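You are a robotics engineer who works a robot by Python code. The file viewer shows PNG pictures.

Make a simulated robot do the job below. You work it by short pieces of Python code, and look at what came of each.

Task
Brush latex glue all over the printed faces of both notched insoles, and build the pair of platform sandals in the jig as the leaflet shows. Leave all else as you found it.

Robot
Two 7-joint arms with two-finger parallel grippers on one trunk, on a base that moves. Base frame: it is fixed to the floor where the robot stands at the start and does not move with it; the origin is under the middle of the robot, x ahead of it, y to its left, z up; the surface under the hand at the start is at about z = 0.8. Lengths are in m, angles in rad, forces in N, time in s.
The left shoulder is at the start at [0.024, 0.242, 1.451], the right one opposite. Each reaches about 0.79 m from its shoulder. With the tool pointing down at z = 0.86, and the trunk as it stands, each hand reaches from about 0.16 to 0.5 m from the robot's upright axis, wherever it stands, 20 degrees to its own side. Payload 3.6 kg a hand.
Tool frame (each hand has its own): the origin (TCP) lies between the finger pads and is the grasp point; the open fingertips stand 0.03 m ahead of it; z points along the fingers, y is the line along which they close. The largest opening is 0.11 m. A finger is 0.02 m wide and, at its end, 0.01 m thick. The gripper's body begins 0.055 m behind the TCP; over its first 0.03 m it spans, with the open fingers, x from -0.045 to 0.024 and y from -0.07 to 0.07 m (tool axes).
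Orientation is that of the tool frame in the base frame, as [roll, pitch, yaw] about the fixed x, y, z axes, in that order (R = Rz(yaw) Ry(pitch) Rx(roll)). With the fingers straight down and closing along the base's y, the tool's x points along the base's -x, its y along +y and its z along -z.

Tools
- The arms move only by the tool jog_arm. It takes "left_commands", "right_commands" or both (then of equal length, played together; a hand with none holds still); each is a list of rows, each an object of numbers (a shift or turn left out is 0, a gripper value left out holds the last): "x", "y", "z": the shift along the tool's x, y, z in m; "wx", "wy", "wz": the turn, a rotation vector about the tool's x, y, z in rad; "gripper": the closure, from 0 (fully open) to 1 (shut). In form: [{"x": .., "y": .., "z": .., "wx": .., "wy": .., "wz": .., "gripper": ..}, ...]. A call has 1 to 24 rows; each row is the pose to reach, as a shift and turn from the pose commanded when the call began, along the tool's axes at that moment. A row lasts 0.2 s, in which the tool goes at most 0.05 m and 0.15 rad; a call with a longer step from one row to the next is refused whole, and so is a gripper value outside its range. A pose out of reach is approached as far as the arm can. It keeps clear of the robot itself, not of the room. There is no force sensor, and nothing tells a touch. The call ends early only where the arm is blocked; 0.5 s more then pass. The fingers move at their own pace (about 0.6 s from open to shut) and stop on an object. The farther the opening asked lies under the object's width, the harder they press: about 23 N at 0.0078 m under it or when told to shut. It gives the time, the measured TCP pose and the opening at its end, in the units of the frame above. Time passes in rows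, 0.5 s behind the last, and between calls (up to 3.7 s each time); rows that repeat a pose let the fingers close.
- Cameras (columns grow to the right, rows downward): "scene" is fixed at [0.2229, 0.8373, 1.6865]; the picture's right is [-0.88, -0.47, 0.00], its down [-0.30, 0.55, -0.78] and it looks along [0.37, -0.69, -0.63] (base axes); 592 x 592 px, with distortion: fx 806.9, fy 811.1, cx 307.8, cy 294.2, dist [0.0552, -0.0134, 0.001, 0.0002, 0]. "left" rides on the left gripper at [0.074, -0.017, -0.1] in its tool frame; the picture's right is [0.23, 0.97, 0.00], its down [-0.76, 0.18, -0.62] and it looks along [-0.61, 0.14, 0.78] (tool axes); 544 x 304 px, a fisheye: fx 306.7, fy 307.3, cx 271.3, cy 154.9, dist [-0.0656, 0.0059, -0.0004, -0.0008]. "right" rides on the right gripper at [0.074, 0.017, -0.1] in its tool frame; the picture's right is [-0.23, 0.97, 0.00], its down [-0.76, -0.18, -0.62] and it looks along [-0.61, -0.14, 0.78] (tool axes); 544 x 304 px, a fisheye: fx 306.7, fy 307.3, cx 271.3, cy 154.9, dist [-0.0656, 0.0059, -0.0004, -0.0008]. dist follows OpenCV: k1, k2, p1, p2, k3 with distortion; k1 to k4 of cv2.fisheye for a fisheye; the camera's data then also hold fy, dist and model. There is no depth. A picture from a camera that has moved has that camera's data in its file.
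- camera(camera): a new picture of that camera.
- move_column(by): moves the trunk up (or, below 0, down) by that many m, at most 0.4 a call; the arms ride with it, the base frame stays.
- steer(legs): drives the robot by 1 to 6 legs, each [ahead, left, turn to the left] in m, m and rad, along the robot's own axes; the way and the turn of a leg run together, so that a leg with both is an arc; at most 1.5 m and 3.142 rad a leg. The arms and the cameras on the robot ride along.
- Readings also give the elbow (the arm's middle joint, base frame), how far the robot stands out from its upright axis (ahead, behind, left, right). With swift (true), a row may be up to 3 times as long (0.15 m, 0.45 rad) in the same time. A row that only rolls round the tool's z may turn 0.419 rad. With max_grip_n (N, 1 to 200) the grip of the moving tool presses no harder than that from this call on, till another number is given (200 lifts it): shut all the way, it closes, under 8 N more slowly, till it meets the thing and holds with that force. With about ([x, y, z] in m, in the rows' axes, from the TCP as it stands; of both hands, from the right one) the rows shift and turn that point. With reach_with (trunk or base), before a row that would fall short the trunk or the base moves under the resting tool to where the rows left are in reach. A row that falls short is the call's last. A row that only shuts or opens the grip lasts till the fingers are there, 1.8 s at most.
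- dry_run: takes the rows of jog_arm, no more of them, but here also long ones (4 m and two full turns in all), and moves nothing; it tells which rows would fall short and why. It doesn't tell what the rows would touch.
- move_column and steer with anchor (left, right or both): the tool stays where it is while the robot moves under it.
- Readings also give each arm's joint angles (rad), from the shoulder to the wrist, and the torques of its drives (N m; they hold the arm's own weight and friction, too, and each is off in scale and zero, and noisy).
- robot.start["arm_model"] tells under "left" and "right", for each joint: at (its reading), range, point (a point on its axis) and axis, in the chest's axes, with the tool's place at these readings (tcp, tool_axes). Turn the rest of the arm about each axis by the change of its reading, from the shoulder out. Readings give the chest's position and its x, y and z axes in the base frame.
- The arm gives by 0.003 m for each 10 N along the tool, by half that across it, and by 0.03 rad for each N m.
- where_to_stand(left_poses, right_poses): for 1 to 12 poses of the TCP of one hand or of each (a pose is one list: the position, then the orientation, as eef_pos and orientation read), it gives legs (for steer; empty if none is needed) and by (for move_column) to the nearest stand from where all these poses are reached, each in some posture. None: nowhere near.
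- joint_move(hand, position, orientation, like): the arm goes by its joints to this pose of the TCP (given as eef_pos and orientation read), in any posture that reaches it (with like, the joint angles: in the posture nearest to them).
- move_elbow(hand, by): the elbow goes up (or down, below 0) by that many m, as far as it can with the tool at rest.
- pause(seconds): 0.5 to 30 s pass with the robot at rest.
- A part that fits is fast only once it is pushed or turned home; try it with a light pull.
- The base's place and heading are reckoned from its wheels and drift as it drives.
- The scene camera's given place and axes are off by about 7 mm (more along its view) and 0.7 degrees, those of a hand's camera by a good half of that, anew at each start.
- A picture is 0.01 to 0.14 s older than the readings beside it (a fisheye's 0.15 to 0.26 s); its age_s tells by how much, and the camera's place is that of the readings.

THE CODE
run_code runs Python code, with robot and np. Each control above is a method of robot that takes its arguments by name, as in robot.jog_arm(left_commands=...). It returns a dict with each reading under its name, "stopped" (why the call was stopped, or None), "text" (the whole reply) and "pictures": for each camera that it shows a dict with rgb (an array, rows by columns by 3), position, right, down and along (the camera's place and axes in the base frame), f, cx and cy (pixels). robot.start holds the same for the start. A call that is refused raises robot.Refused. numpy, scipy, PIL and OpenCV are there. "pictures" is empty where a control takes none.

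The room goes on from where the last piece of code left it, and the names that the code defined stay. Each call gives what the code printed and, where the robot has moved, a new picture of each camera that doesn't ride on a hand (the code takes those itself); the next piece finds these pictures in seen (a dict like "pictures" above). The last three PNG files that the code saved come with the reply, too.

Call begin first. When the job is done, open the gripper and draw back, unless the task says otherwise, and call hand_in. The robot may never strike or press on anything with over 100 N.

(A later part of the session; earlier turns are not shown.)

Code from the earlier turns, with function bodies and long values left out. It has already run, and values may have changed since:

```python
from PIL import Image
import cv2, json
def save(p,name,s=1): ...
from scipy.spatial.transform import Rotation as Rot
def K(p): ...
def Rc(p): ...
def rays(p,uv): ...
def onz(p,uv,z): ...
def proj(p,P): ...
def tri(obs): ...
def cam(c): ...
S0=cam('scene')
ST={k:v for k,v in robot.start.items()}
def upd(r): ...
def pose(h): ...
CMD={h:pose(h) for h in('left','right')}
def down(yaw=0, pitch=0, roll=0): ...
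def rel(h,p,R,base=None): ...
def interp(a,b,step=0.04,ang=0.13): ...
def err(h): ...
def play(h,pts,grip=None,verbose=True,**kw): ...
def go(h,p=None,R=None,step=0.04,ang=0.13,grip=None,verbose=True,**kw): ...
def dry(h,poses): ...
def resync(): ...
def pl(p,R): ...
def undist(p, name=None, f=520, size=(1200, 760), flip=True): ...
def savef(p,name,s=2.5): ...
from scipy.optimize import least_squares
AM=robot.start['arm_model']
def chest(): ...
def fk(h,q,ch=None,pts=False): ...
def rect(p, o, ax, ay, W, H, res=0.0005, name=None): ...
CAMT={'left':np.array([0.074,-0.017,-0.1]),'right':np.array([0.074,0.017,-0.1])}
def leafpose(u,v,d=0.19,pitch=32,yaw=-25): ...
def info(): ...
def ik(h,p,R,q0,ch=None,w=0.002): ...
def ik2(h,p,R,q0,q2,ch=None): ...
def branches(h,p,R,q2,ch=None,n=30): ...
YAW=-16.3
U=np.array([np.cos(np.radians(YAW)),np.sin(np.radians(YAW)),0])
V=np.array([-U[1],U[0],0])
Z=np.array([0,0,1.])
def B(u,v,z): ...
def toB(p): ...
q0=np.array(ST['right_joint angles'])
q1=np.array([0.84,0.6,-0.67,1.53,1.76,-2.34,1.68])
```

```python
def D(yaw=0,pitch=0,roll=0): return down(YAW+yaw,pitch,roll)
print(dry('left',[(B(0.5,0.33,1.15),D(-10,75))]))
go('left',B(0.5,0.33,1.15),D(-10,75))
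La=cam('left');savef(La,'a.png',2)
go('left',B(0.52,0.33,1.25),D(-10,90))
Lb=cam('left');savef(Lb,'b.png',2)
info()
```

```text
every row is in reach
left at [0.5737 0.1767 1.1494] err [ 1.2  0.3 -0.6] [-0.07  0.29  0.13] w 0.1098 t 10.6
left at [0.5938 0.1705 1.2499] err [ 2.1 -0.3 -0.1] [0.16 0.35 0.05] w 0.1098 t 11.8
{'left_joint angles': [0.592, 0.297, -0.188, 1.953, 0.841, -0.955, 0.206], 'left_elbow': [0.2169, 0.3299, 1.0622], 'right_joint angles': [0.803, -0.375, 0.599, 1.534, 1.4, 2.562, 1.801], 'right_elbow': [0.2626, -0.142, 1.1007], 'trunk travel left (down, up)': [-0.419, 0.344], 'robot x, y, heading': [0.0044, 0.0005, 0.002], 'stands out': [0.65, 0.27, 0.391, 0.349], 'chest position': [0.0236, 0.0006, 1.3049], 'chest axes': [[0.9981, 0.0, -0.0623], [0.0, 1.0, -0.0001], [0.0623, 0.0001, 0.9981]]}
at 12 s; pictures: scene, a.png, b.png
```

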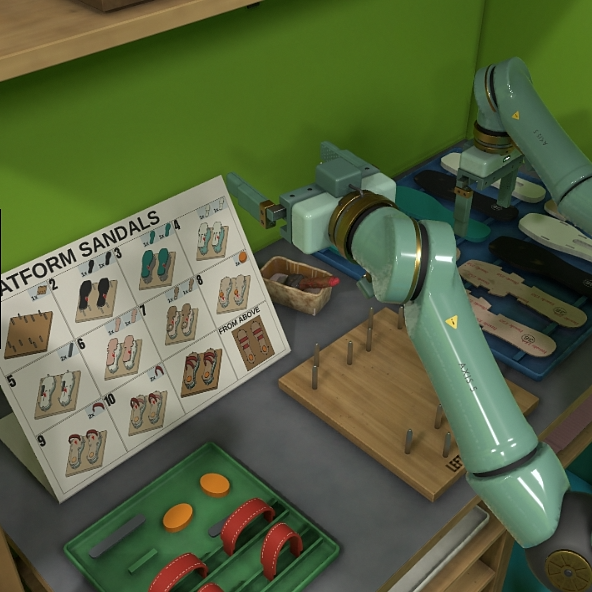

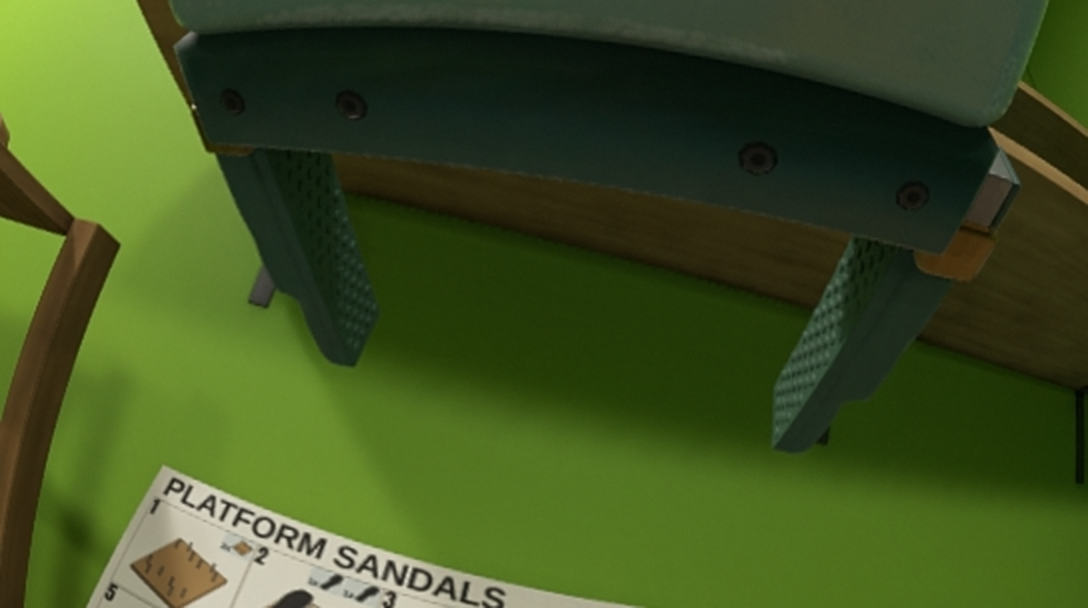

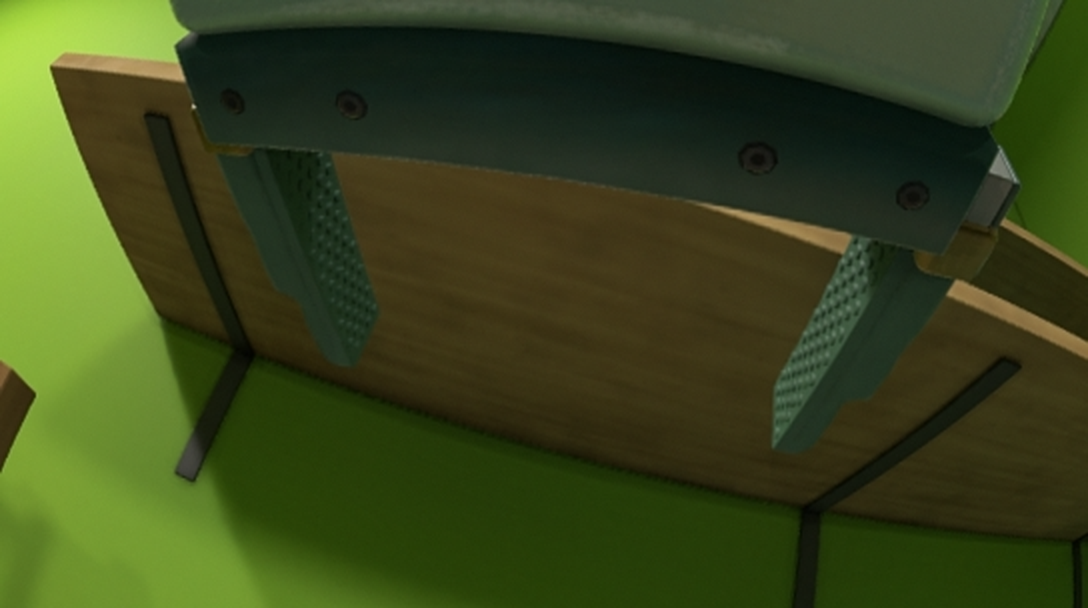

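```python
def fl(u,v,s): return (543-((u+0.5)/s-0.5),303-((v+0.5)/s-0.5))
X,e=tri([(La,fl(260,303,2)),(Lb,fl(186,477,2))]);print(toB(X),e)
def onplane(p,uv,n,d):
    r=rays(p,uv);o=p['position'];return o+r*((d-o@n)/(r@n))[:,None]
print(toB(onplane(Lb,[fl(245,353,2),fl(812,510,2),fl(160,315,2),fl(1080,540,2)],U,0.884)))
print(toB(onz(Lb,[fl(52,68,2),fl(950,295,2),fl(1010,362,2)],1.39)))
print(toB(onplane(La,[fl(1080,390,2),fl(1080,480,2)],U,0.884)))
go('left',B(0.42,0.33,1.05),D(0,0))
print(dry('left',[(B(0.30,0.33,1.0),D(0,-40))]))
```

```text
[0.9592 0.6086 1.2556] [array([0.5, 0.4]), array([-0.5, -0.5])]
[[ 0.884   0.5719  1.3722]
 [ 0.884   0.0403  1.3784]
 [ 0.884   0.6793  1.3746]
 [ 0.884  -0.4734  1.3858]]
[[0.6107 0.7077 1.39  ]
 [0.5987 0.1214 1.39  ]
 [0.6292 0.0325 1.39  ]]
[[ 0.884  -0.4658  1.3764]
 [ 0.884  -0.4648  1.2424]]
left at [0.4958 0.1976 1.0502] err [ 0.1 -1.3  0.2] [ 0.02 -0.06  0.28] w 0.1098 t 14.9
every row is in reach
at 15 s; pictures: scene
```

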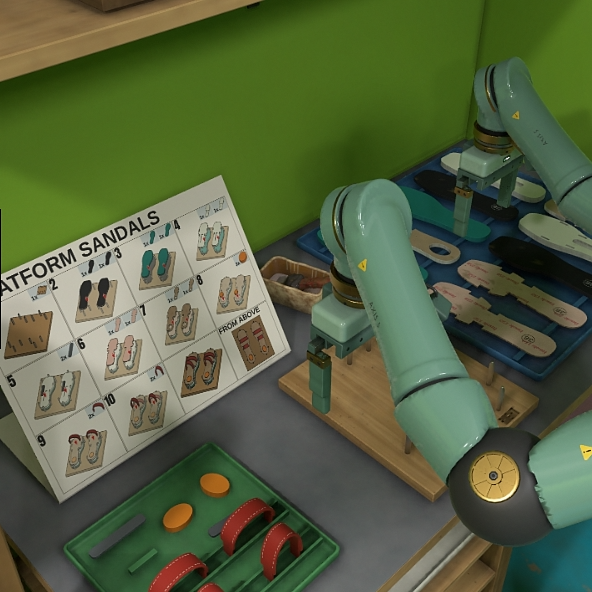

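```python
go('left',B(0.30,0.40,1.0),D(0,-35))
Lc=cam('left');savef(Lc,'a.png',2)
print(dry('left',[(B(0.22,0.42,0.98),D(-90,-5))]))
go('left',B(0.22,0.42,0.98),D(-90,-5))
Ld=cam('left');savef(Ld,'b.png',2)
info()
```

```text
left at [0.4026 0.2969 0.9995] err [ 2.4 -2.8 -0.5] [-0.17  0.36  0.24] w 0.1098 t 16.4
every row is in reach
left at [0.3285 0.34   0.9815] err [-0.5 -1.4  1.5] [-0.23  0.28  0.17] w 0.1098 t 19.9
{'left_joint angles': [0.518, 1.208, -0.798, 2.211, 1.676, -1.918, -0.363], 'left_elbow': [0.118, 0.5266, 1.1956], 'right_joint angles': [0.805, -0.375, 0.6, 1.536, 1.396, 2.566, 1.798], 'right_elbow': [0.2581, -0.1402, 1.1041], 'trunk travel left (down, up)': [-0.419, 0.344], 'robot x, y, heading': [0.0044, 0.0005, 0.002], 'stands out': [0.55, 0.27, 0.6, 0.349], 'chest position': [0.0228, -0.0005, 1.3053], 'chest axes': [[0.998, 0.0, -0.0627], [0.0, 1.0, -0.0001], [0.0627, 0.0001, 0.998]]}
at 20 s; pictures: scene, a.png, b.png
```

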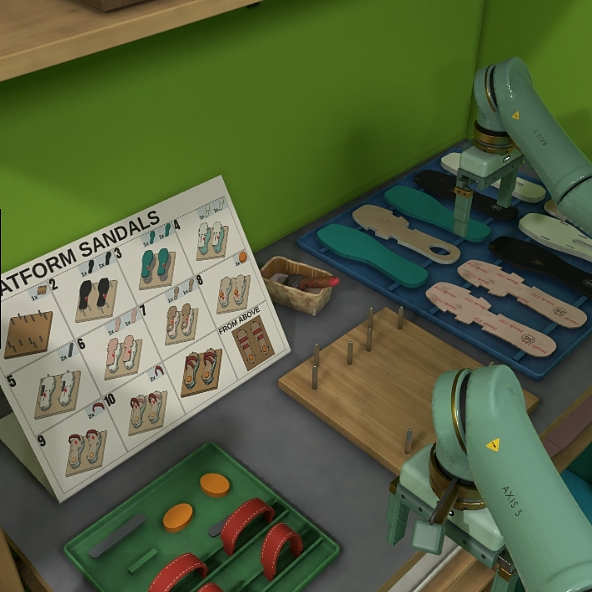

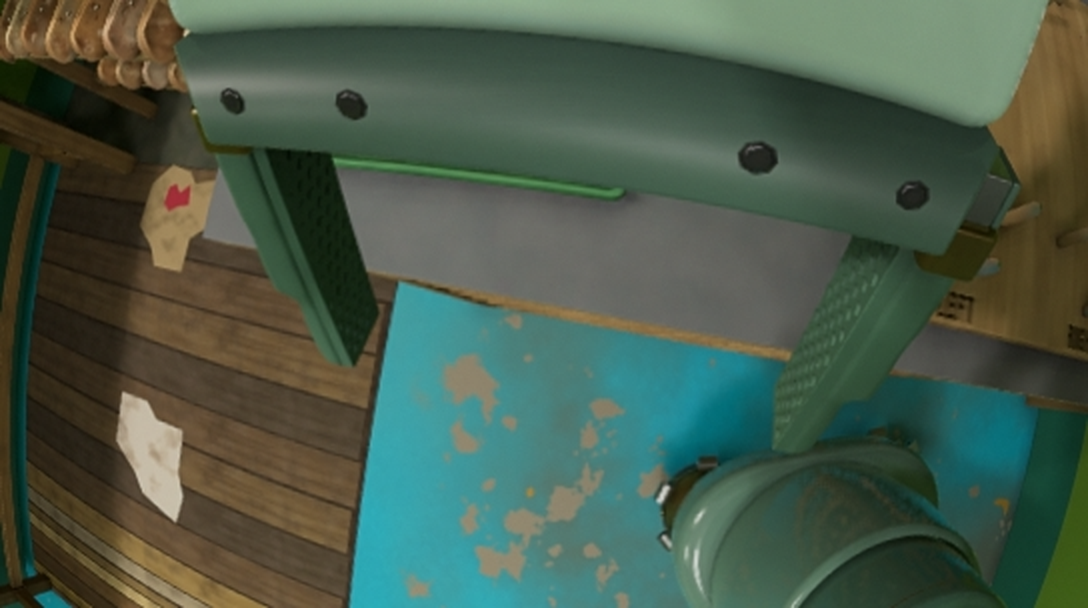

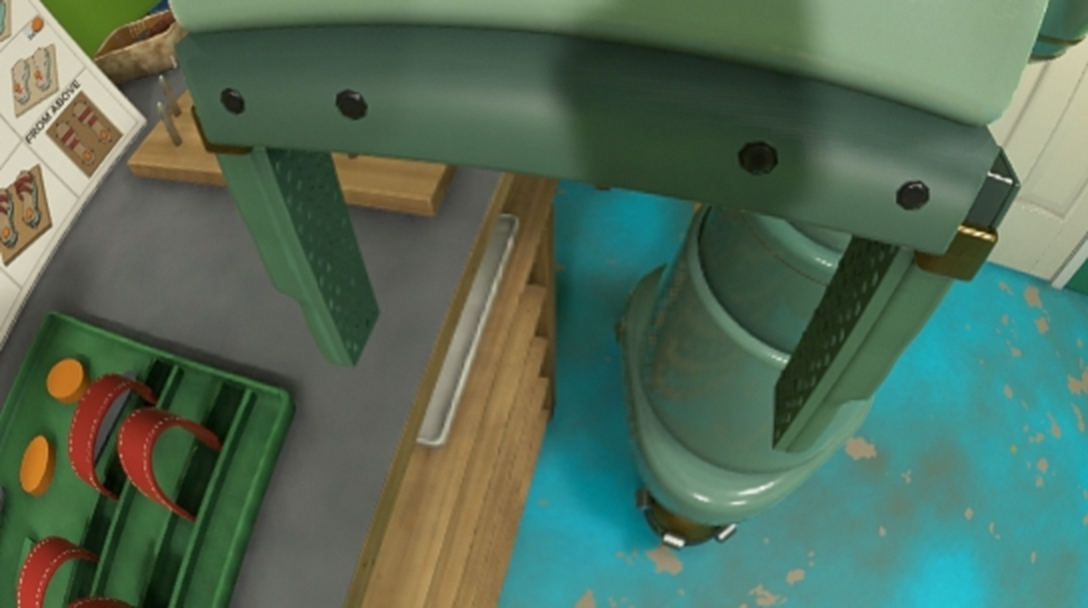

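```python
go('left',B(0.35,0.45,1.0),D(0,0))
pa,Ra=B(0.38,-0.2,0.98),D(0,0)
print(dry('right',[(pa,Ra)]))
qa,e=ik('right',pa,Ra,np.array(ST['right_joint angles']));print(qa,e)
for q2 in(0.5,0.7,0.9):
    for q in branches('right',pa,Ra,q2,n=10): print(np.round(q,2),toB(fk('right',q,pts=True)[2][3]))
```

```text
left at [0.4605 0.3325 0.9986] err [-1.7 -1.2 -1.4] [0.13 0.32 0.51] w 0.1098 t 23.0
right hand would fall short: row 1 (row 1: the arm would meet the robot's body; short by 0.171 m and 0.0 rad; another posture of the arm reaches the last pose; with reach_with the robot looks for a place from which the rows are in reach)
[ 0.1659 -0.3914  0.4464  2.2594  1.3774  2.8523  1.4309] 0.032241122761211195
[ 0.1   0.7  -0.18  2.28  1.96 -2.72  2.08] [ 0.199  -0.3992  1.0633]
[ 0.1   0.7  -0.18  2.28  2.76  2.72  2.88] [ 0.1991 -0.3992  1.0633]
[ 0.17  0.9  -0.36  2.28  1.8  -2.35  1.94] [ 0.2232 -0.435   1.1067]
at 23 s; pictures: scene
```

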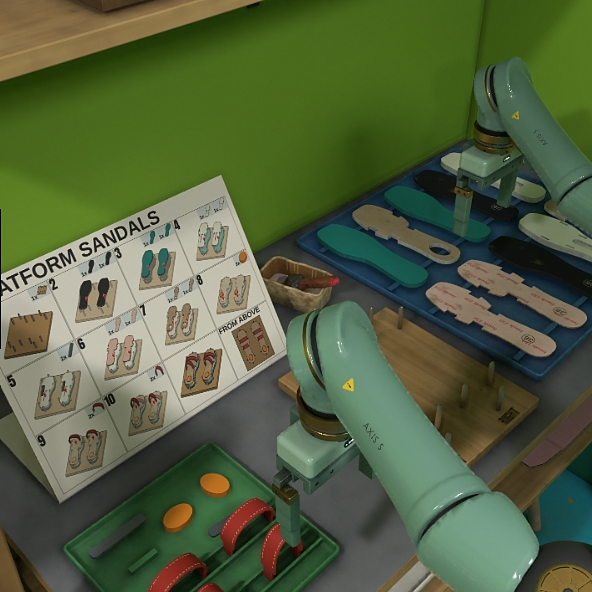

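```python
W=[np.array(ST['right_joint angles']),np.array([0.65,-0.15,0.3,1.55,1.5,1.8,1.8]),np.array([0.45,0.1,0.05,1.55,1.55,0.8,1.8]),np.array([0.42,0.3,-0.15,1.55,1.62,-0.5,1.8]),np.array([0.6,0.5,-0.45,1.55,1.7,-1.5,1.7]),np.array([0.84,0.6,-0.67,1.53,1.76,-2.34,1.68])]
for a,b in zip(W[:-1],W[1:]):
    for t in(0.5,1):
        p,R,P=fk('right',a+(b-a)*t,pts=True);print(toB(p),toB(P[3]),toB(P[5]),toB(p+R.apply(CAMT['right'])))
```

```text
[ 0.5876 -0.2134  1.017 ] [ 0.2896 -0.0959  1.0808] [ 0.5565 -0.1335  1.1866] [ 0.4963 -0.176   1.0947]
[ 0.6242 -0.2664  1.06  ] [ 0.2851 -0.1292  1.0619] [ 0.5517 -0.1332  1.1745] [ 0.5166 -0.2256  1.1103]
[ 0.6642 -0.2856  1.1161] [ 0.2726 -0.1697  1.0421] [ 0.5427 -0.1419  1.1424] [ 0.544  -0.2597  1.1411]
[ 0.6935 -0.235   1.1464] [ 0.2563 -0.2113  1.028 ] [ 0.5285 -0.1503  1.1054] [ 0.5697 -0.2426  1.1658]
[ 0.7007 -0.1197  1.1664] [ 0.2586 -0.2397  1.0298] [ 0.5262 -0.1541  1.0995] [ 0.5899 -0.1699  1.1974]
[ 0.6513 -0.021   1.1079] [ 0.2599 -0.268   1.034 ] [ 0.5223 -0.1594  1.09  ] [ 0.569  -0.0901  1.173 ]
[0.5955 0.0241 1.0638] [ 0.2854 -0.2871  1.0542] [ 0.532  -0.1478  1.114 ] [ 0.5305 -0.0365  1.1525]
[ 0.5484 -0.0028  1.0032] [ 0.3067 -0.3068  1.0773] [ 0.5386 -0.1423  1.1318] [ 0.4904 -0.0373  1.1091]
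[ 0.543  -0.0547  0.9893] [ 0.3303 -0.3118  1.1024] [ 0.5499 -0.1329  1.1623] [ 0.48   -0.0637  1.0976]
[ 0.5603 -0.1277  1.0014] [ 0.3498 -0.3179  1.1295] [ 0.5591 -0.1278  1.1914] [ 0.4856 -0.1111  1.101 ]
at 23 s; pictures: none, as the robot has not moved
```

```python
def jm(h,q=None,p=None,R=None):
    if p is None: p,R=fk(h,q)
    kw={} if q is None else dict(like=[float(x) for x in q])
    r=upd(robot.joint_move(hand=h,position=[float(x) for x in p],orientation=[float(x) for x in R.as_euler('xyz')],**kw))
    CMD[h]=(np.array(p),R);print(r['stopped'],ST[h+'_joint angles'],err(h))
    return r
for q in W[1:]:
    r=jm('right',q)
    if r['stopped'] or np.abs(np.array(ST['right_joint angles'])-q).max()>0.4: break
info()
```

```text
None [0.654, -0.155, 0.307, 1.546, 1.496, 1.796, 1.799] (array([ 0.0004, -0.0003, -0.0008]), array([ 0.1511,  0.1055, -0.2505]))
Traceback (most recent call last):
  File "code18", line 9, in <module>
    r=jm('right',q)
  File "code18", line 5, in jm
    r=upd(robot.joint_move(hand=h,position=[float(x) for x in p],orientation=[float(x) for x in R.as_euler('xyz')],**kw))
          ~~~~~~~~~~~~~~~~^^^^^^^^^^^^^^^^^^^^^^^^^^^^^^^^^^^^^^^^^^^^^^^^^^^^^^^^^^^^^^^^^^^^^^^^^^^^^^^^^^^^^^^^^^^^^^
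Refused: it found no way there; nothing moved
at 24 s; pictures: scene
```

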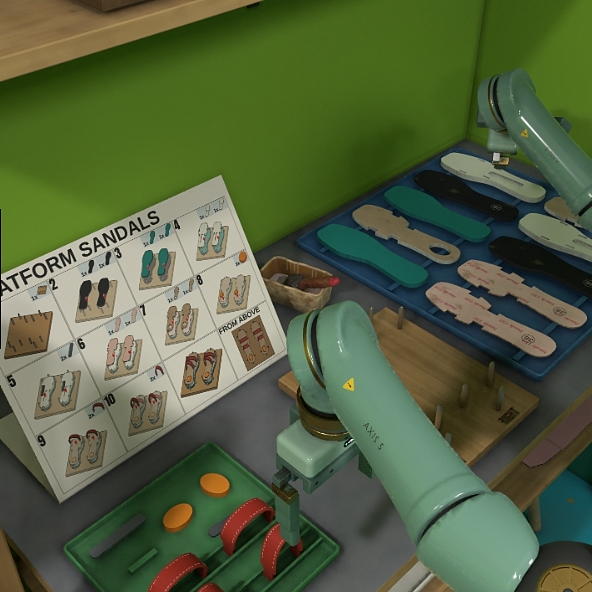

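```python
def tryjm(h,cands):
    for q in cands:
        try:
            jm(h,np.array(q));return True
        except robot.Refused as e: print('refused',q,e)
    return False
tryjm('right',[[0.5,0.1,0.05,1.55,1.55,0.9,1.2],[0.5,0.1,0.05,1.55,1.55,0.9,0.6],[0.5,0.1,0.05,1.55,1.55,1.3,1.8],[0.5,0.1,0.05,1.55,1.55,0.9,2.4]])
info()
```

```text
None [0.499, 0.101, 0.047, 1.553, 1.555, 0.906, 1.194] (array([ 0.0017,  0.0011, -0.0012]), array([ 0.1434,  0.0706, -0.108 ]))
{'left_joint angles': [0.897, 0.911, -0.904, 1.684, 1.84, -2.042, 1.011], 'left_elbow': [0.207, 0.4768, 1.1739], 'right_joint angles': [0.499, 0.101, 0.047, 1.553, 1.555, 0.906, 1.194], 'right_elbow': [0.1997, -0.2749, 1.0329], 'trunk travel left (down, up)': [-0.419, 0.344], 'robot x, y, heading': [0.0044, 0.0005, 0.002], 'stands out': [0.666, 0.27, 0.552, 0.497], 'chest position': [0.0226, -0.0005, 1.3056], 'chest axes': [[0.998, 0.0, -0.0624], [0.0, 1.0, 0.0], [0.0624, 0.0, 0.998]]}
at 26 s; pictures: scene
```

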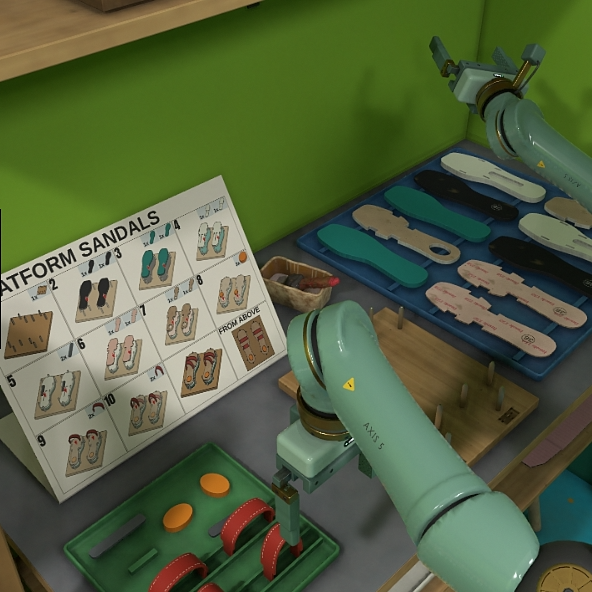

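```python
ok=tryjm('right',[[0.5,0.3,-0.15,1.55,1.62,-0.6,1.2],[0.5,0.3,-0.15,1.55,1.62,-0.8,1.2]])
if ok and ST['right_joint angles'][5]<0:
    ok=tryjm('right',[[0.65,0.5,-0.45,1.55,1.7,-1.6,1.5]])
    if ok: tryjm('right',[W[-1]])
info()
```

```text
None [0.501, 0.323, -0.176, 1.553, 1.623, -0.571, 1.203] (array([-0.0002,  0.0003,  0.0007]), array([-0.1273,  0.0823, -0.1424]))
None [0.668, 0.538, -0.496, 1.553, 1.721, -1.55, 1.492] (array([ 0.0012, -0.0006, -0.    ]), array([ 0.3477, -0.0533, -0.084 ]))
None [0.878, 0.632, -0.738, 1.531, 1.773, -2.283, 1.676] (array([ 0.0001, -0.0004, -0.0002]), array([-0.1274, -0.0869, -0.1765]))
{'left_joint angles': [0.897, 0.915, -0.904, 1.688, 1.841, -2.042, 1.012], 'left_elbow': [0.2104, 0.4749, 1.1749], 'right_joint angles': [0.878, 0.632, -0.738, 1.531, 1.773, -2.283, 1.676], 'right_elbow': [0.2512, -0.4076, 1.1415], 'trunk travel left (down, up)': [-0.419, 0.344], 'robot x, y, heading': [0.0044, 0.0005, 0.002], 'stands out': [0.552, 0.27, 0.552, 0.489], 'chest position': [0.0226, 0.0003, 1.3047], 'chest axes': [[0.998, 0.0001, -0.0628], [-0.0001, 1.0, 0.0], [0.0628, 0.0, 0.998]]}
at 32 s; pictures: scene
```

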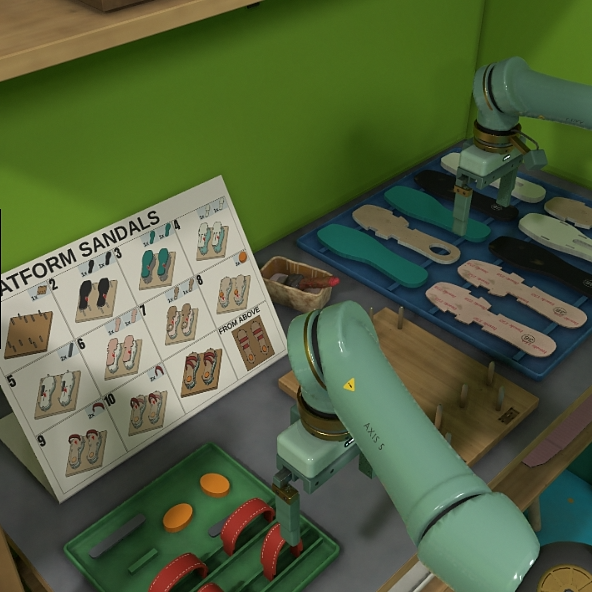

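```python
print('wheel L',toB(onz(Ld,[fl(640,497,2),fl(673,541,2),fl(730,531,2)],0.06)))
print('wheel R',toB(onz(Ld,[fl(617,325,2)],0.06)),toB(onz(Lc,[fl(900,432,2),fl(710,462,2),fl(662,495,2)],0.06)))
print('bench foot',toB(onz(Ld,[fl(553,412,2)],0.0)))
print('edge',toB(onz(Ld,[fl(500,180,2),fl(350,595,2)],0.8)),toB(onz(Lc,[fl(205,237,2),fl(770,348,2),fl(1080,398,2)],0.8)))
print('drawer/tray',toB(onz(Ld,[fl(517,218,2),fl(443,443,2)],0.68)),toB(onz(S0,[(488,517)],0.68)))
for z in(0.7,0.65,0.6): print(z,toB(onz(Ld,[fl(517,218,2)],z)),toB(onz(S0,[(489,516)],z)))
```

```text
wheel L [[ 0.1216  0.1861  0.06  ]
 [ 0.0505  0.255   0.06  ]
 [-0.0476  0.222   0.06  ]]
wheel R [[ 0.2237 -0.1475  0.06  ]] [[ 0.2169 -0.1848  0.06  ]
 [ 0.112   0.1847  0.06  ]
 [ 0.0379  0.2564  0.06  ]]
bench foot [[0.3109 0.0348 0.    ]]
edge [[0.3013 0.2149 0.8   ]
 [0.3026 0.4846 0.8   ]] [[0.3113 0.6624 0.8   ]
 [0.3087 0.3017 0.8   ]
 [0.3126 0.0462 0.8   ]]
drawer/tray [[0.3148 0.1448 0.68  ]
 [0.3136 0.3577 0.68  ]] [[0.2999 0.1599 0.68  ]]
0.7 [[0.3093 0.1614 0.7   ]] [[0.2935 0.1715 0.7   ]]
0.65 [[0.3231 0.1197 0.65  ]] [[0.3094 0.1363 0.65  ]]
0.6 [[0.3369 0.0781 0.6   ]] [[0.3254 0.1011 0.6   ]]
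at 32 s; pictures: none, as the robot has not moved
```

```python
go('right',B(0.50,-0.05,1.0),D(10,0))
r=upd(robot.steer(legs=[[0,0,-0.287],[0.06,0,0]]));print(r['text']);resync()
go('left',B(0.45,0.36,0.99),D(0,0));go('right',B(0.52,-0.15,0.99),D(0,0))
r=upd(robot.move_column(by=-0.12,anchor='both'));print(r['text']);resync()
```

```text
right at [ 0.4656 -0.1889  0.9991] err [-0.3 -0.6 -0.9] [-0.12 -0.27 -0.09] w 0.1097 t 32.8
clock: 35.6
left_eef_pos: [0.5946, 0.1632, 1.0005]
left_orientation: [3.14, -0.004, 2.56]
left_gripper_width: 0.1098
left_joint angles: [0.895, 0.913, -0.904, 1.686, 1.84, -2.042, 1.011]
left_joint torques: [14.9, 6.78, 7.09, 1.79, 0.04, 0.04, 0.02]
left_elbow: [0.3958, 0.3743, 1.1783]
right_eef_pos: [0.4454, -0.3363, 0.9997]
right_orientation: [-3.138, 0.002, 2.73]
right_gripper_width: 0.1097
right_joint angles: [0.883, 0.538, -0.874, 1.693, 1.819, -2.339, 1.817]
right_joint torques: [16.1, 2.34, 5.98, 4.19, -0.05, -0.22, -0.12]
right_elbow: [0.191, -0.4611, 1.1298]
trunk travel left (down, up): [-0.419, 0.344]
robot x, y, heading: [0.0593, -0.0175, -0.302]
stands out: [0.519, 0.327, 0.552, 0.46]
chest position: [0.078, -0.0231, 1.3052]
chest axes: [[0.953, -0.2966, -0.0622], [0.2971, 0.9548, -0.0001], [0.0594, -0.0184, 0.9981]]
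left at [0.5341 0.2193 0.9893] err [ 1.1  0.1 -0.7] [ 0.   -0.12  0.22] w 0.1098 t 36.7
right at [ 0.4578 -0.2893  0.9907] err [0.8 0.6 0.7] [ 0.03 -0.01 -0.18] w 0.1097 t 37.7
clock: 40.2
left_eef_pos: [0.5335, 0.22, 0.9896]
left_orientation: [-3.141, 0.0, 2.86]
left_gripper_width: 0.1098
left_joint angles: [1.016, 1.342, -0.806, 2.15, 2.218, -2.121, 1.492]
left_joint torques: [9.63, 7.72, 7.0, 0.18, 0.02, -0.03, 0.01]
left_elbow: [0.3657, 0.4522, 1.1419]
right_eef_pos: [0.4579, -0.2897, 0.9904]
right_orientation: [3.139, 0.0, 2.854]
right_gripper_width: 0.1097
right_joint angles: [1.312, 0.555, -1.073, 1.874, 2.276, -2.48, 2.142]
right_joint torques: [16.79, 1.38, 6.9, 1.48, 0.04, -0.1, -0.14]
right_elbow: [0.2579, -0.4827, 1.0892]
trunk travel left (down, up): [-0.299, 0.464]
robot x, y, heading: [0.0592, -0.0174, -0.302]
stands out: [0.522, 0.327, 0.613, 0.456]
chest position: [0.1073, -0.0322, 1.1883]
chest axes: [[0.9444, -0.2939, -0.147], [0.2972, 0.9548, -0.0001], [0.1404, -0.0436, 0.9891]]
at 40 s; pictures: scene
```

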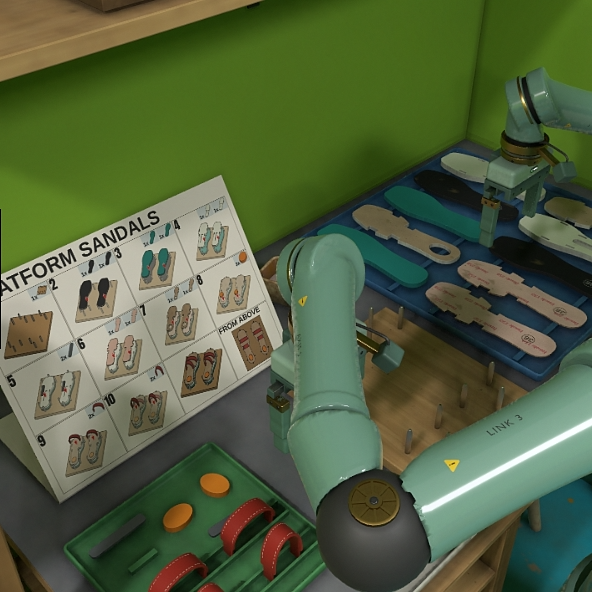

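```python
PIC={}
def shot(h,name=None,wait=True):
    if wait: upd(robot.pause(seconds=0.5))
    p=dict(cam(h));p['tcp']=pose(h);p['hand']=h;p['width']=ST[h+'_gripper_width'];p['nompos']=np.array(p['position']);p['nomR']=Rc(p)
    if h in CAL: applycal(p)
    if name: PIC[name]=p
    return p
CAL={}
def applycal(p):
    c=CAL[p['hand']];Rn=p['nomR']
    p['position']=p['nompos']+Rn@c[:3];M=Rn@Rot.from_rotvec(c[3:6]).as_matrix()
    p['right'],p['down'],p['along']=M.T
def grid(ps,name,s=1.25,cols=2):
    ims=[np.array(Image.fromarray(p['rgb'][::-1,::-1]).resize((int(544*s),int(304*s)),Image.LANCZOS)) for p in ps]
    while len(ims)%cols: ims.append(ims[0]*0)
    Image.fromarray(np.vstack([np.hstack(ims[i:i+cols]) for i in range(0,len(ims),cols)])).save(name)
def elb(h): return toB(ST[h+'_elbow'])
go('left',B(0.45,0.50,0.99),D(0,0))
views=[('j1',B(0.44,0.13,1.0),D(0,-20)),('j2',B(0.42,0.12,0.96),D(0,0)),('j3',B(0.46,0.02,0.98),D(60,0)),('j4',B(0.50,0.14,0.96),D(0,0))]
for n,p,R in views: print(n,dry('right',[(p,R)]))
```

```text
left at [0.5749 0.3515 0.9882] err [ 2.7 -2.1 -1.8] [0.06 0.1  0.17] w 0.1098 t 42.1
j1 every row is in reach
j2 every row is in reach
j3 every row is in reach
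j4 every row is in reach
at 42 s; pictures: scene
```

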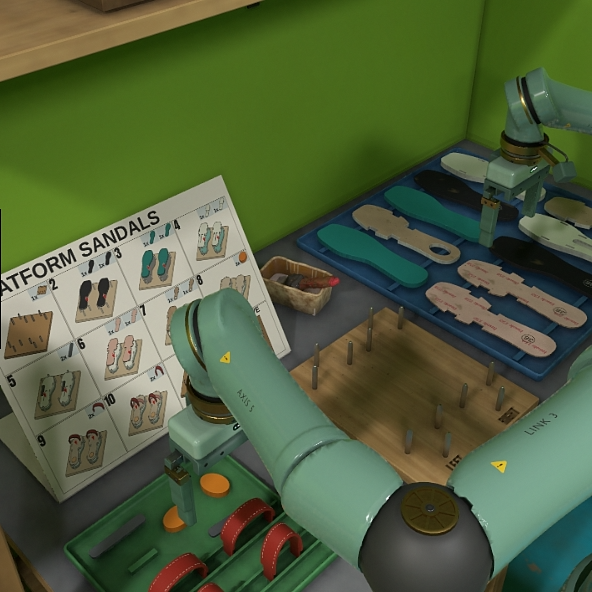

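```python
for n,p,R in views:
    go('right',p,R);shot('right',n);print(ST['right_joint angles'],elb('right'))
grid([PIC[n] for n,_,_ in views],'a.png',1.5)
```

```text
right at [0.4597 0.0022 1.001 ] err [0.9 0.9 1. ] [-0.15 -0.02  0.16] w 0.1097 t 44.3
[1.527, -0.255, -1.332, 1.183, 2.468, -2.288, 2.278] [ 0.4215 -0.142   1.1372]
right at [ 0.438  -0.0018  0.9603] err [1.2 0.9 0.3] [-0.02  0.01 -0.06] w 0.1097 t 45.9
[1.442, -0.18, -1.422, 1.557, 2.065, -2.194, 2.443] [ 0.4229 -0.1671  1.1065]
right at [ 0.4474 -0.1099  0.9788] err [ 0.3  0.  -1.2] [0.15 0.06 0.39] w 0.1097 t 48.5
[1.365, 0.105, -1.244, 1.777, 2.217, -2.456, 1.445] [ 0.424  -0.2535  1.0833]
right at [ 0.5187 -0.0057  0.96  ] err [-0.5  0.3  0. ] [-0.05 -0.05 -0.18] w 0.1097 t 51.3
[1.468, -0.274, -1.361, 1.169, 1.97, -2.133, 2.11] [ 0.4138 -0.1371  1.1152]
at 52 s; pictures: scene, a.png
```

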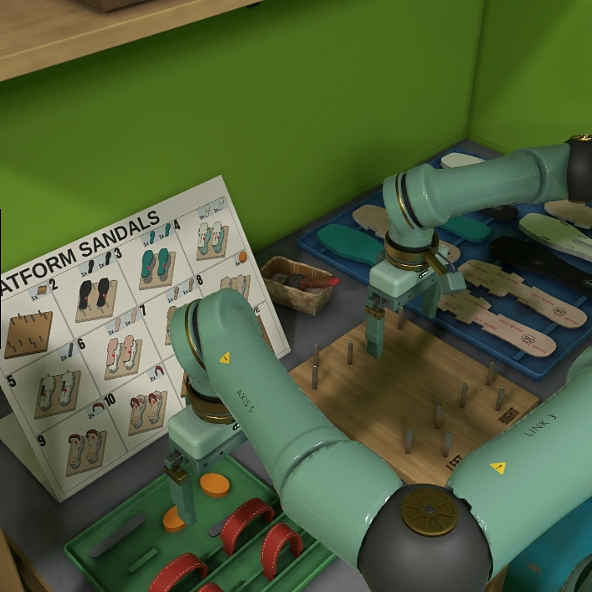

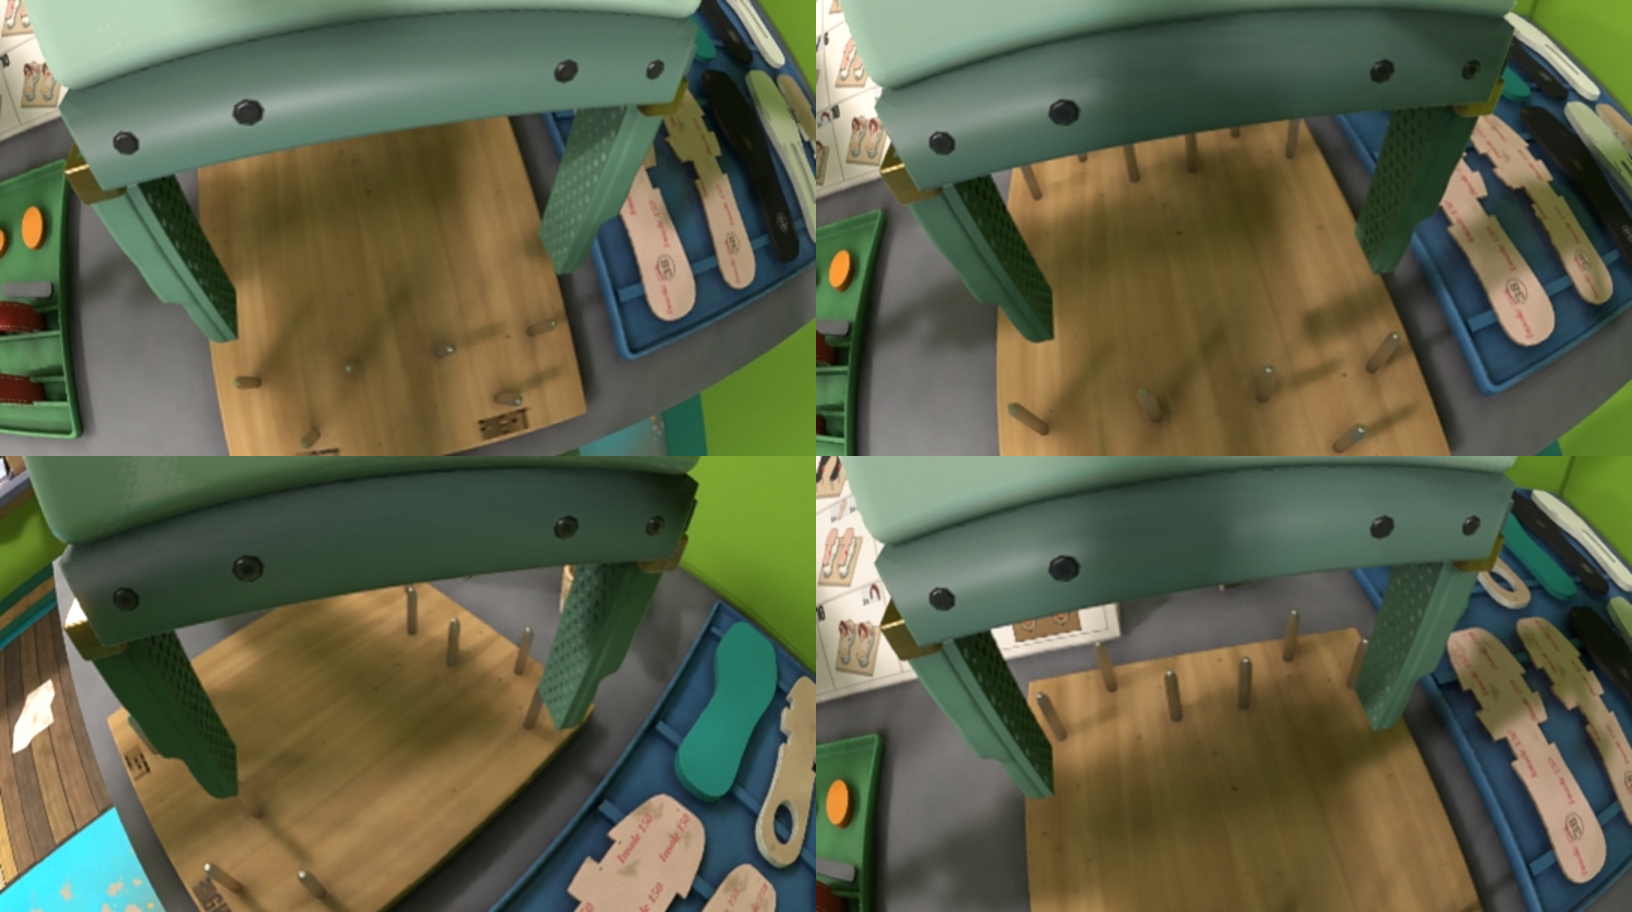

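```python
def aim(h,target,d,R,a=25):
    s=-1 if h=='right' else 1
    dv=R.apply([-np.sin(np.radians(a)),0.14*s,np.cos(np.radians(a))]);dv/=np.linalg.norm(dv)
    return target-dv*d-R.apply(CAMT[h])
T=B(0.48,-0.10,0.82)
views=[]
for i,(d,y,pt,ro) in enumerate([(0.26,0,-20,0),(0.26,45,0,0),(0.28,85,-10,0),(0.22,20,-15,0),(0.24,0,5,15),(0.28,-30,-10,0),(0.23,-20,0,-15),(0.33,0,-15,0)]):
    R=D(y,pt,ro);p=aim('right',T,d,R);t=dry('right',[(p,R)]);print(i,toB(p),t[:150])
    if t.startswith('every'): views.append(('c%d'%i,p,R))
```

```text
0 [ 0.4929 -0.081   0.9572] every row is in reach
1 [ 0.4419 -0.1112  0.9534] every row is in reach
2 [ 0.4568 -0.1143  0.9765] every row is in reach
3 [ 0.4827 -0.0847  0.9188] every row is in reach
4 [ 0.4436 -0.1134  0.933 ] every row is in reach
5 [ 0.4768 -0.073   0.9765] every row is in reach
6 [ 0.4734 -0.053   0.919 ] every row is in reach
7 [ 0.4688 -0.0712  1.0261] every row is in reach
at 52 s; pictures: scene
```

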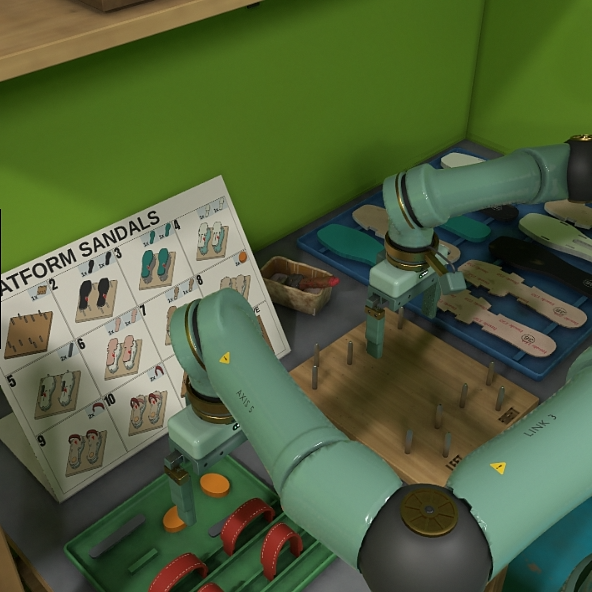

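```python
for n,p,R in views:
    if not go('right',p,R): break
    shot('right',n);print(ST['right_joint angles'],elb('right'))
grid([PIC[n] for n,_,_ in views],'a.png',1.25)
```

```text
right at [ 0.4511 -0.2177  0.9556] err [ 0.7 -1.7 -1.6] [ 0.08 -0.21  0.  ] w 0.1097 t 53.4
[1.45, 0.37, -1.356, 1.593, 2.482, -2.29, 2.059] [ 0.4189 -0.3361  1.1086]
right at [ 0.3911 -0.2309  0.9532] err [-1.9 -0.2 -0.2] [-0.05 -0.09  0.15] w 0.1097 t 55.7
[1.223, 0.529, -1.175, 2.131, 2.199, -2.435, 1.597] [ 0.3813 -0.3778  1.0601]
right at [ 0.4066 -0.2382  0.9766] err [ 0.2 -0.3  0.1] [ 0.09 -0.    0.31] w 0.1097 t 57.7
[1.496, 0.471, -1.391, 2.021, 2.36, -2.435, 0.951] [ 0.4124 -0.3659  1.123 ]
right at [ 0.4398 -0.2172  0.9169] err [ 0.3 -0.5 -1.9] [0.01 0.18 0.17] w 0.1097 t 60.5
[1.497, 0.377, -1.546, 1.676, 2.279, -2.084, 1.648] [ 0.4175 -0.3354  1.1175]
right at [ 0.394  -0.2341  0.9328] err [ 0.1 -0.7 -0.2] [ 0.03 -0.05  0.15] w 0.1097 t 62.4
[1.29, 0.757, -1.342, 2.231, 1.763, -1.71, 1.93] [ 0.3478 -0.444   1.0844]
right at [ 0.4379 -0.2037  0.9747] err [ 0.7  0.2 -1.8] [-0.2   0.25 -0.03] w 0.1097 t 64.3
[1.623, 0.471, -1.522, 1.848, 2.255, -1.88, 2.48] [ 0.4171 -0.3648  1.1573]
right at [ 0.4391 -0.1861  0.9176] err [-0.4 -2.4 -1.4] [0.19 0.14 0.17] w 0.1097 t 65.9
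[1.623, 0.222, -1.719, 1.703, 2.211, -2.051, 2.513] [ 0.4358 -0.2879  1.1534]
right at [ 0.4302 -0.2018  1.0267] err [ 0.2 -1.8  0.6] [ 0.22 -0.17  0.04] w 0.1097 t 67.7
[1.716, 0.403, -1.482, 1.761, 2.573, -2.122, 2.101] [ 0.426  -0.3448  1.1872]
at 68 s; pictures: scene, a.png
```

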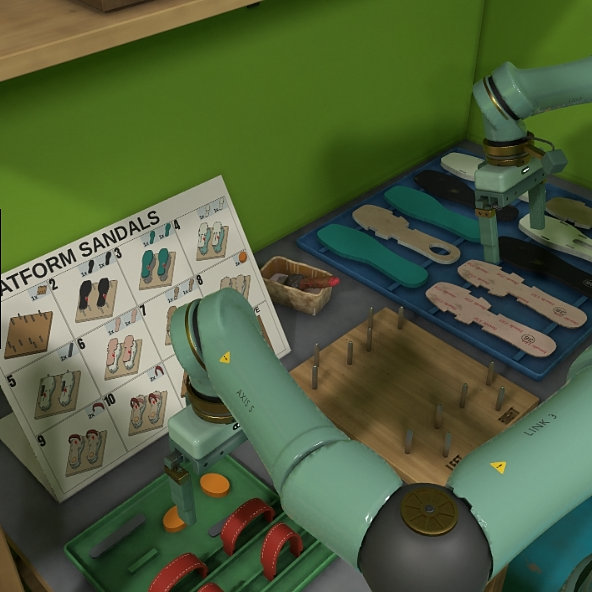

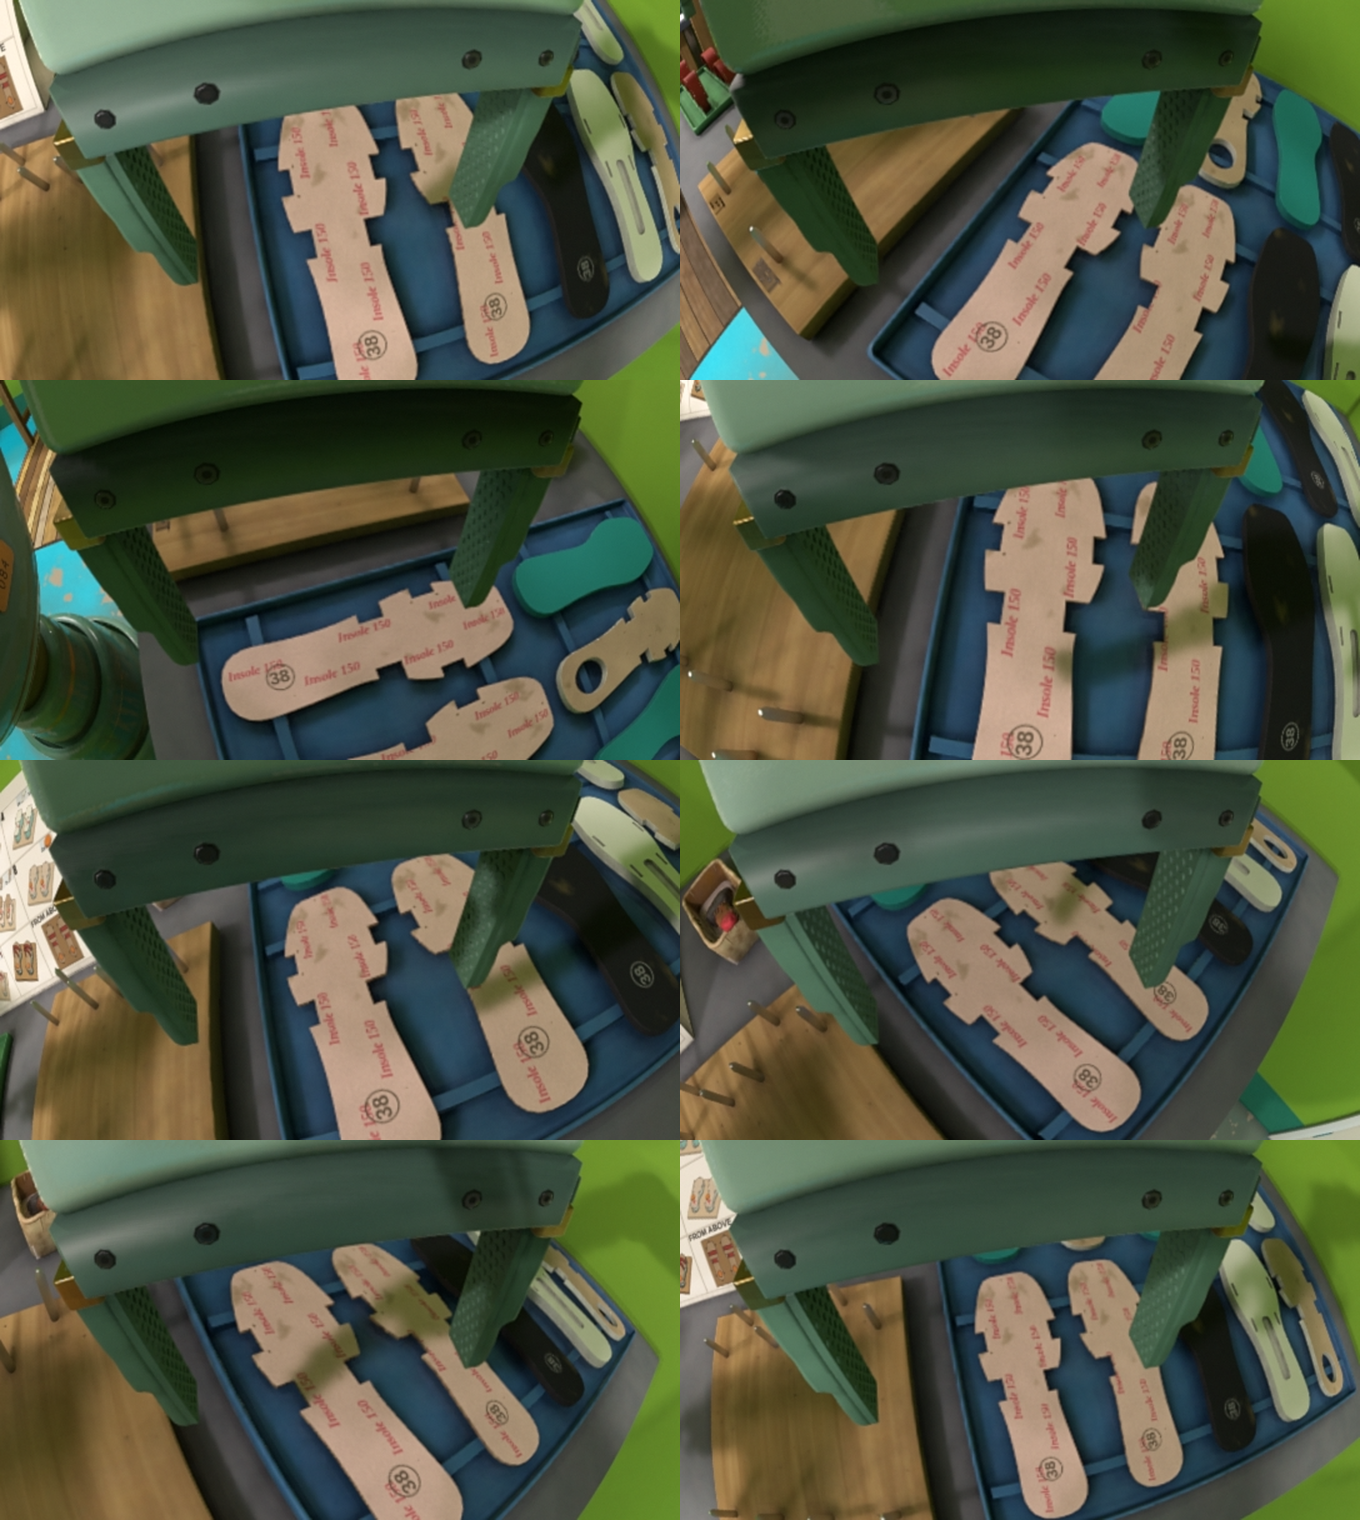

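```python
def mkmask(poly):
    m=np.zeros((304,544),np.uint8);cv2.fillPoly(m,[np.array([fl(u,v,2) for u,v in poly]).round().astype(np.int32)],1);return cv2.dilate(m,np.ones((7,7)))
polyL=[(168,0),(172,45),(192,125),(215,160),(275,290),(300,305),(332,368),(360,368),(382,315),(335,157),(600,187),(845,235),(770,390),(772,452),(810,452),(845,405),(875,400),(955,285),(995,275),(1022,180),(995,135),(1050,0)]
GM={'left':mkmask(polyL),'right':mkmask([(1088-u,v) for u,v in polyL])}
GM['right']=mkmask([(40,0),(80,115),(78,160),(88,235),(105,265),(165,345),(215,405),(240,410),(280,458),(318,456),(318,385),(245,238),(490,185),(775,145),(718,310),(738,368),(765,366),(800,300),(830,280),(890,155),(915,145),(935,45),(925,0)])
def top(p,u0,u1,v0,v1,z,res=0.0005,name=None,mask=True):
    # top-down view: u up, v to the left
    H=int(round((u1-u0)/res));W=int(round((v1-v0)/res))
    c,r=np.meshgrid(np.arange(W),np.arange(H))
    P=(u1-r[...,None]*res)*U+(v1-c[...,None]*res)*V+z*Z
    uv=proj(p,P.reshape(-1,3)).reshape(H,W,2).astype(np.float32)
    im=cv2.remap(p['rgb'],uv[...,0],uv[...,1],cv2.INTER_CUBIC)
    ok=(uv[...,0]>1)&(uv[...,0]<p['rgb'].shape[1]-2)&(uv[...,1]>1)&(uv[...,1]<p['rgb'].shape[0]-2)
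    if mask and 'hand' in p: ok&=cv2.remap(GM[p['hand']],uv[...,0],uv[...,1],cv2.INTER_NEAREST)==0
    im[~ok]=0
    if name: Image.fromarray(im).save(name)
    return im,ok
def tracks(names,ref,box,z,res=0.0005,half=16,search=22,n=80,thr=0.85,sel=None):
    u0,u1,v0,v1=box;T={k:top(PIC[k],*box,z,res) for k in names}
    G={k:cv2.GaussianBlur(T[k][0][...,1].astype(np.float32),(0,0),1.0) for k in names}
    m=cv2.erode(T[ref][1].astype(np.uint8),np.ones((2*half+3,2*half+3)))
    if sel is not None: m&=sel(T[ref][0]).astype(np.uint8)
    pts=cv2.goodFeaturesToTrack(G[ref],n,0.02,14,mask=m,blockSize=11)[:,0].astype(int)
    out=[];H,W=m.shape
    for c,r in pts:
        if min(c,r,W-c,H-r)<=half+search+1: continue
        tp=G[ref][r-half:r+half+1,c-half:c+half+1];ob={}
        for k in names:
            s=cv2.matchTemplate(G[k][r-half-search:r+half+search+1,c-half-search:c+half+search+1],tp,cv2.TM_CCOEFF_NORMED)
            j,i=np.unravel_index(s.argmax(),s.shape)
            if s.max()<thr or min(i,j)==0 or max(i,j)==2*search: continue
            di=0.5*(s[j,i-1]-s[j,i+1])/(s[j,i-1]-2*s[j,i]+s[j,i+1]);dj=0.5*(s[j-1,i]-s[j+1,i])/(s[j-1,i]-2*s[j,i]+s[j+1,i])
            cc,rr=c+i-search,r+j-search
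            if not T[k][1][rr-half:rr+half+1,cc-half:cc+half+1].all(): continue
            ob[k]=proj(PIC[k],B(u1-(rr+dj)*res,v1-(cc+di)*res,z))[0]
        if len(ob)>=3: out.append((B(u1-r*res,v1-c*res,z),ob))
    return out
def bundle(h,tr,sp=0.0005,sr=0.0015):
    names=sorted({k for _,ob in tr for k in ob});n=len(tr);m=len(names)
    idx={k:[i for i,(_,ob) in enumerate(tr) if k in ob] for k in names};uv={k:np.array([tr[i][1][k] for i in idx[k]]) for k in names}
    def f(x):
        c=x[:6];X=x[6+6*m:].reshape(-1,3);res=[c[:3]/0.004,c[3:]/0.007]
        for a,k in enumerate(names):
            p=dict(PIC[k]);e=x[6+6*a:12+6*a];Rn=p['nomR'];p['position']=p['nompos']+Rn@(c[:3]+e[:3]);M=Rn@Rot.from_rotvec(c[3:]+e[3:]).as_matrix();p['right'],p['down'],p['along']=M.T
            r=(proj(p,X[idx[k]])-uv[k]).ravel()/0.3
            res+=[e[:3]/sp,e[3:]/sr,r/np.sqrt(1+(r/2.5)**2)**0.5]
        return np.concatenate(res)
    s=least_squares(f,np.r_[np.zeros(6+6*m),np.array([t[0] for t in tr]).ravel()],x_scale=0.001)
    cov=np.linalg.inv(s.jac.T@s.jac)
    print('cal',s.x[:3]*1000,np.degrees(s.x[3:6]),'sd',np.sqrt(np.diag(cov))[:6]*1000,'rms',np.sqrt(np.mean(s.fun**2)),n)
    print(np.round(s.x[6:6+6*m].reshape(-1,6)*1000,1))
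    return s.x[:6],s.x[6+6*m:].reshape(-1,3)
names=['c%d'%i for i in range(8)]+['j1','j2','j3','j4']
pink=lambda im: cv2.dilate((im[...,0]>140).astype(np.uint8),np.ones((5,5)))
tr=tracks(names,'c7',(0.33,0.65,-0.23,0.0),0.815,sel=pink)
c,X=bundle('right',tr);print(np.percentile(X[:,2],[10,50,90]))
```

```text
cal [-2.8029 -1.3746 -3.99  ] [-0.2804 -0.2492  0.2541] sd [0.4547 0.6773 0.885  1.4127 1.4029 1.6599] rms 0.7765459660649189 78
[[-0.4  0.3  0.5 -0.7 -0.3  1.2]
 [ 0.   0.  -0.5 -0.3  0.1 -0.3]
 [-0.4 -0.1  0.3  0.4 -0.5 -0.4]
 [ 0.1  0.2  1.  -0.2  0.6  0. ]
 [ 0.7  0.4 -0.5 -1.6  0.6 -0. ]
 [-0.1 -0.2  0.2 -0.4 -0.7  0.8]
 [-0.6 -0.6  0.1  0.2  0.1 -0.1]
 [ 0.5 -0.3 -0.5  1.4  1.9 -0.9]
 [-0.3  0.5  0.1 -0.3 -1.  -0.7]
 [-0.4  0.2  0.2  0.3 -0.3 -0.1]
 [-0.1 -0.3 -0.1  0.8 -0.2  0.3]
 [ 0.7 -0.2 -0.9  0.2 -0.5  0.4]]
[0.8153 0.8159 0.8162]
at 68 s; pictures: none, as the robot has not moved
```

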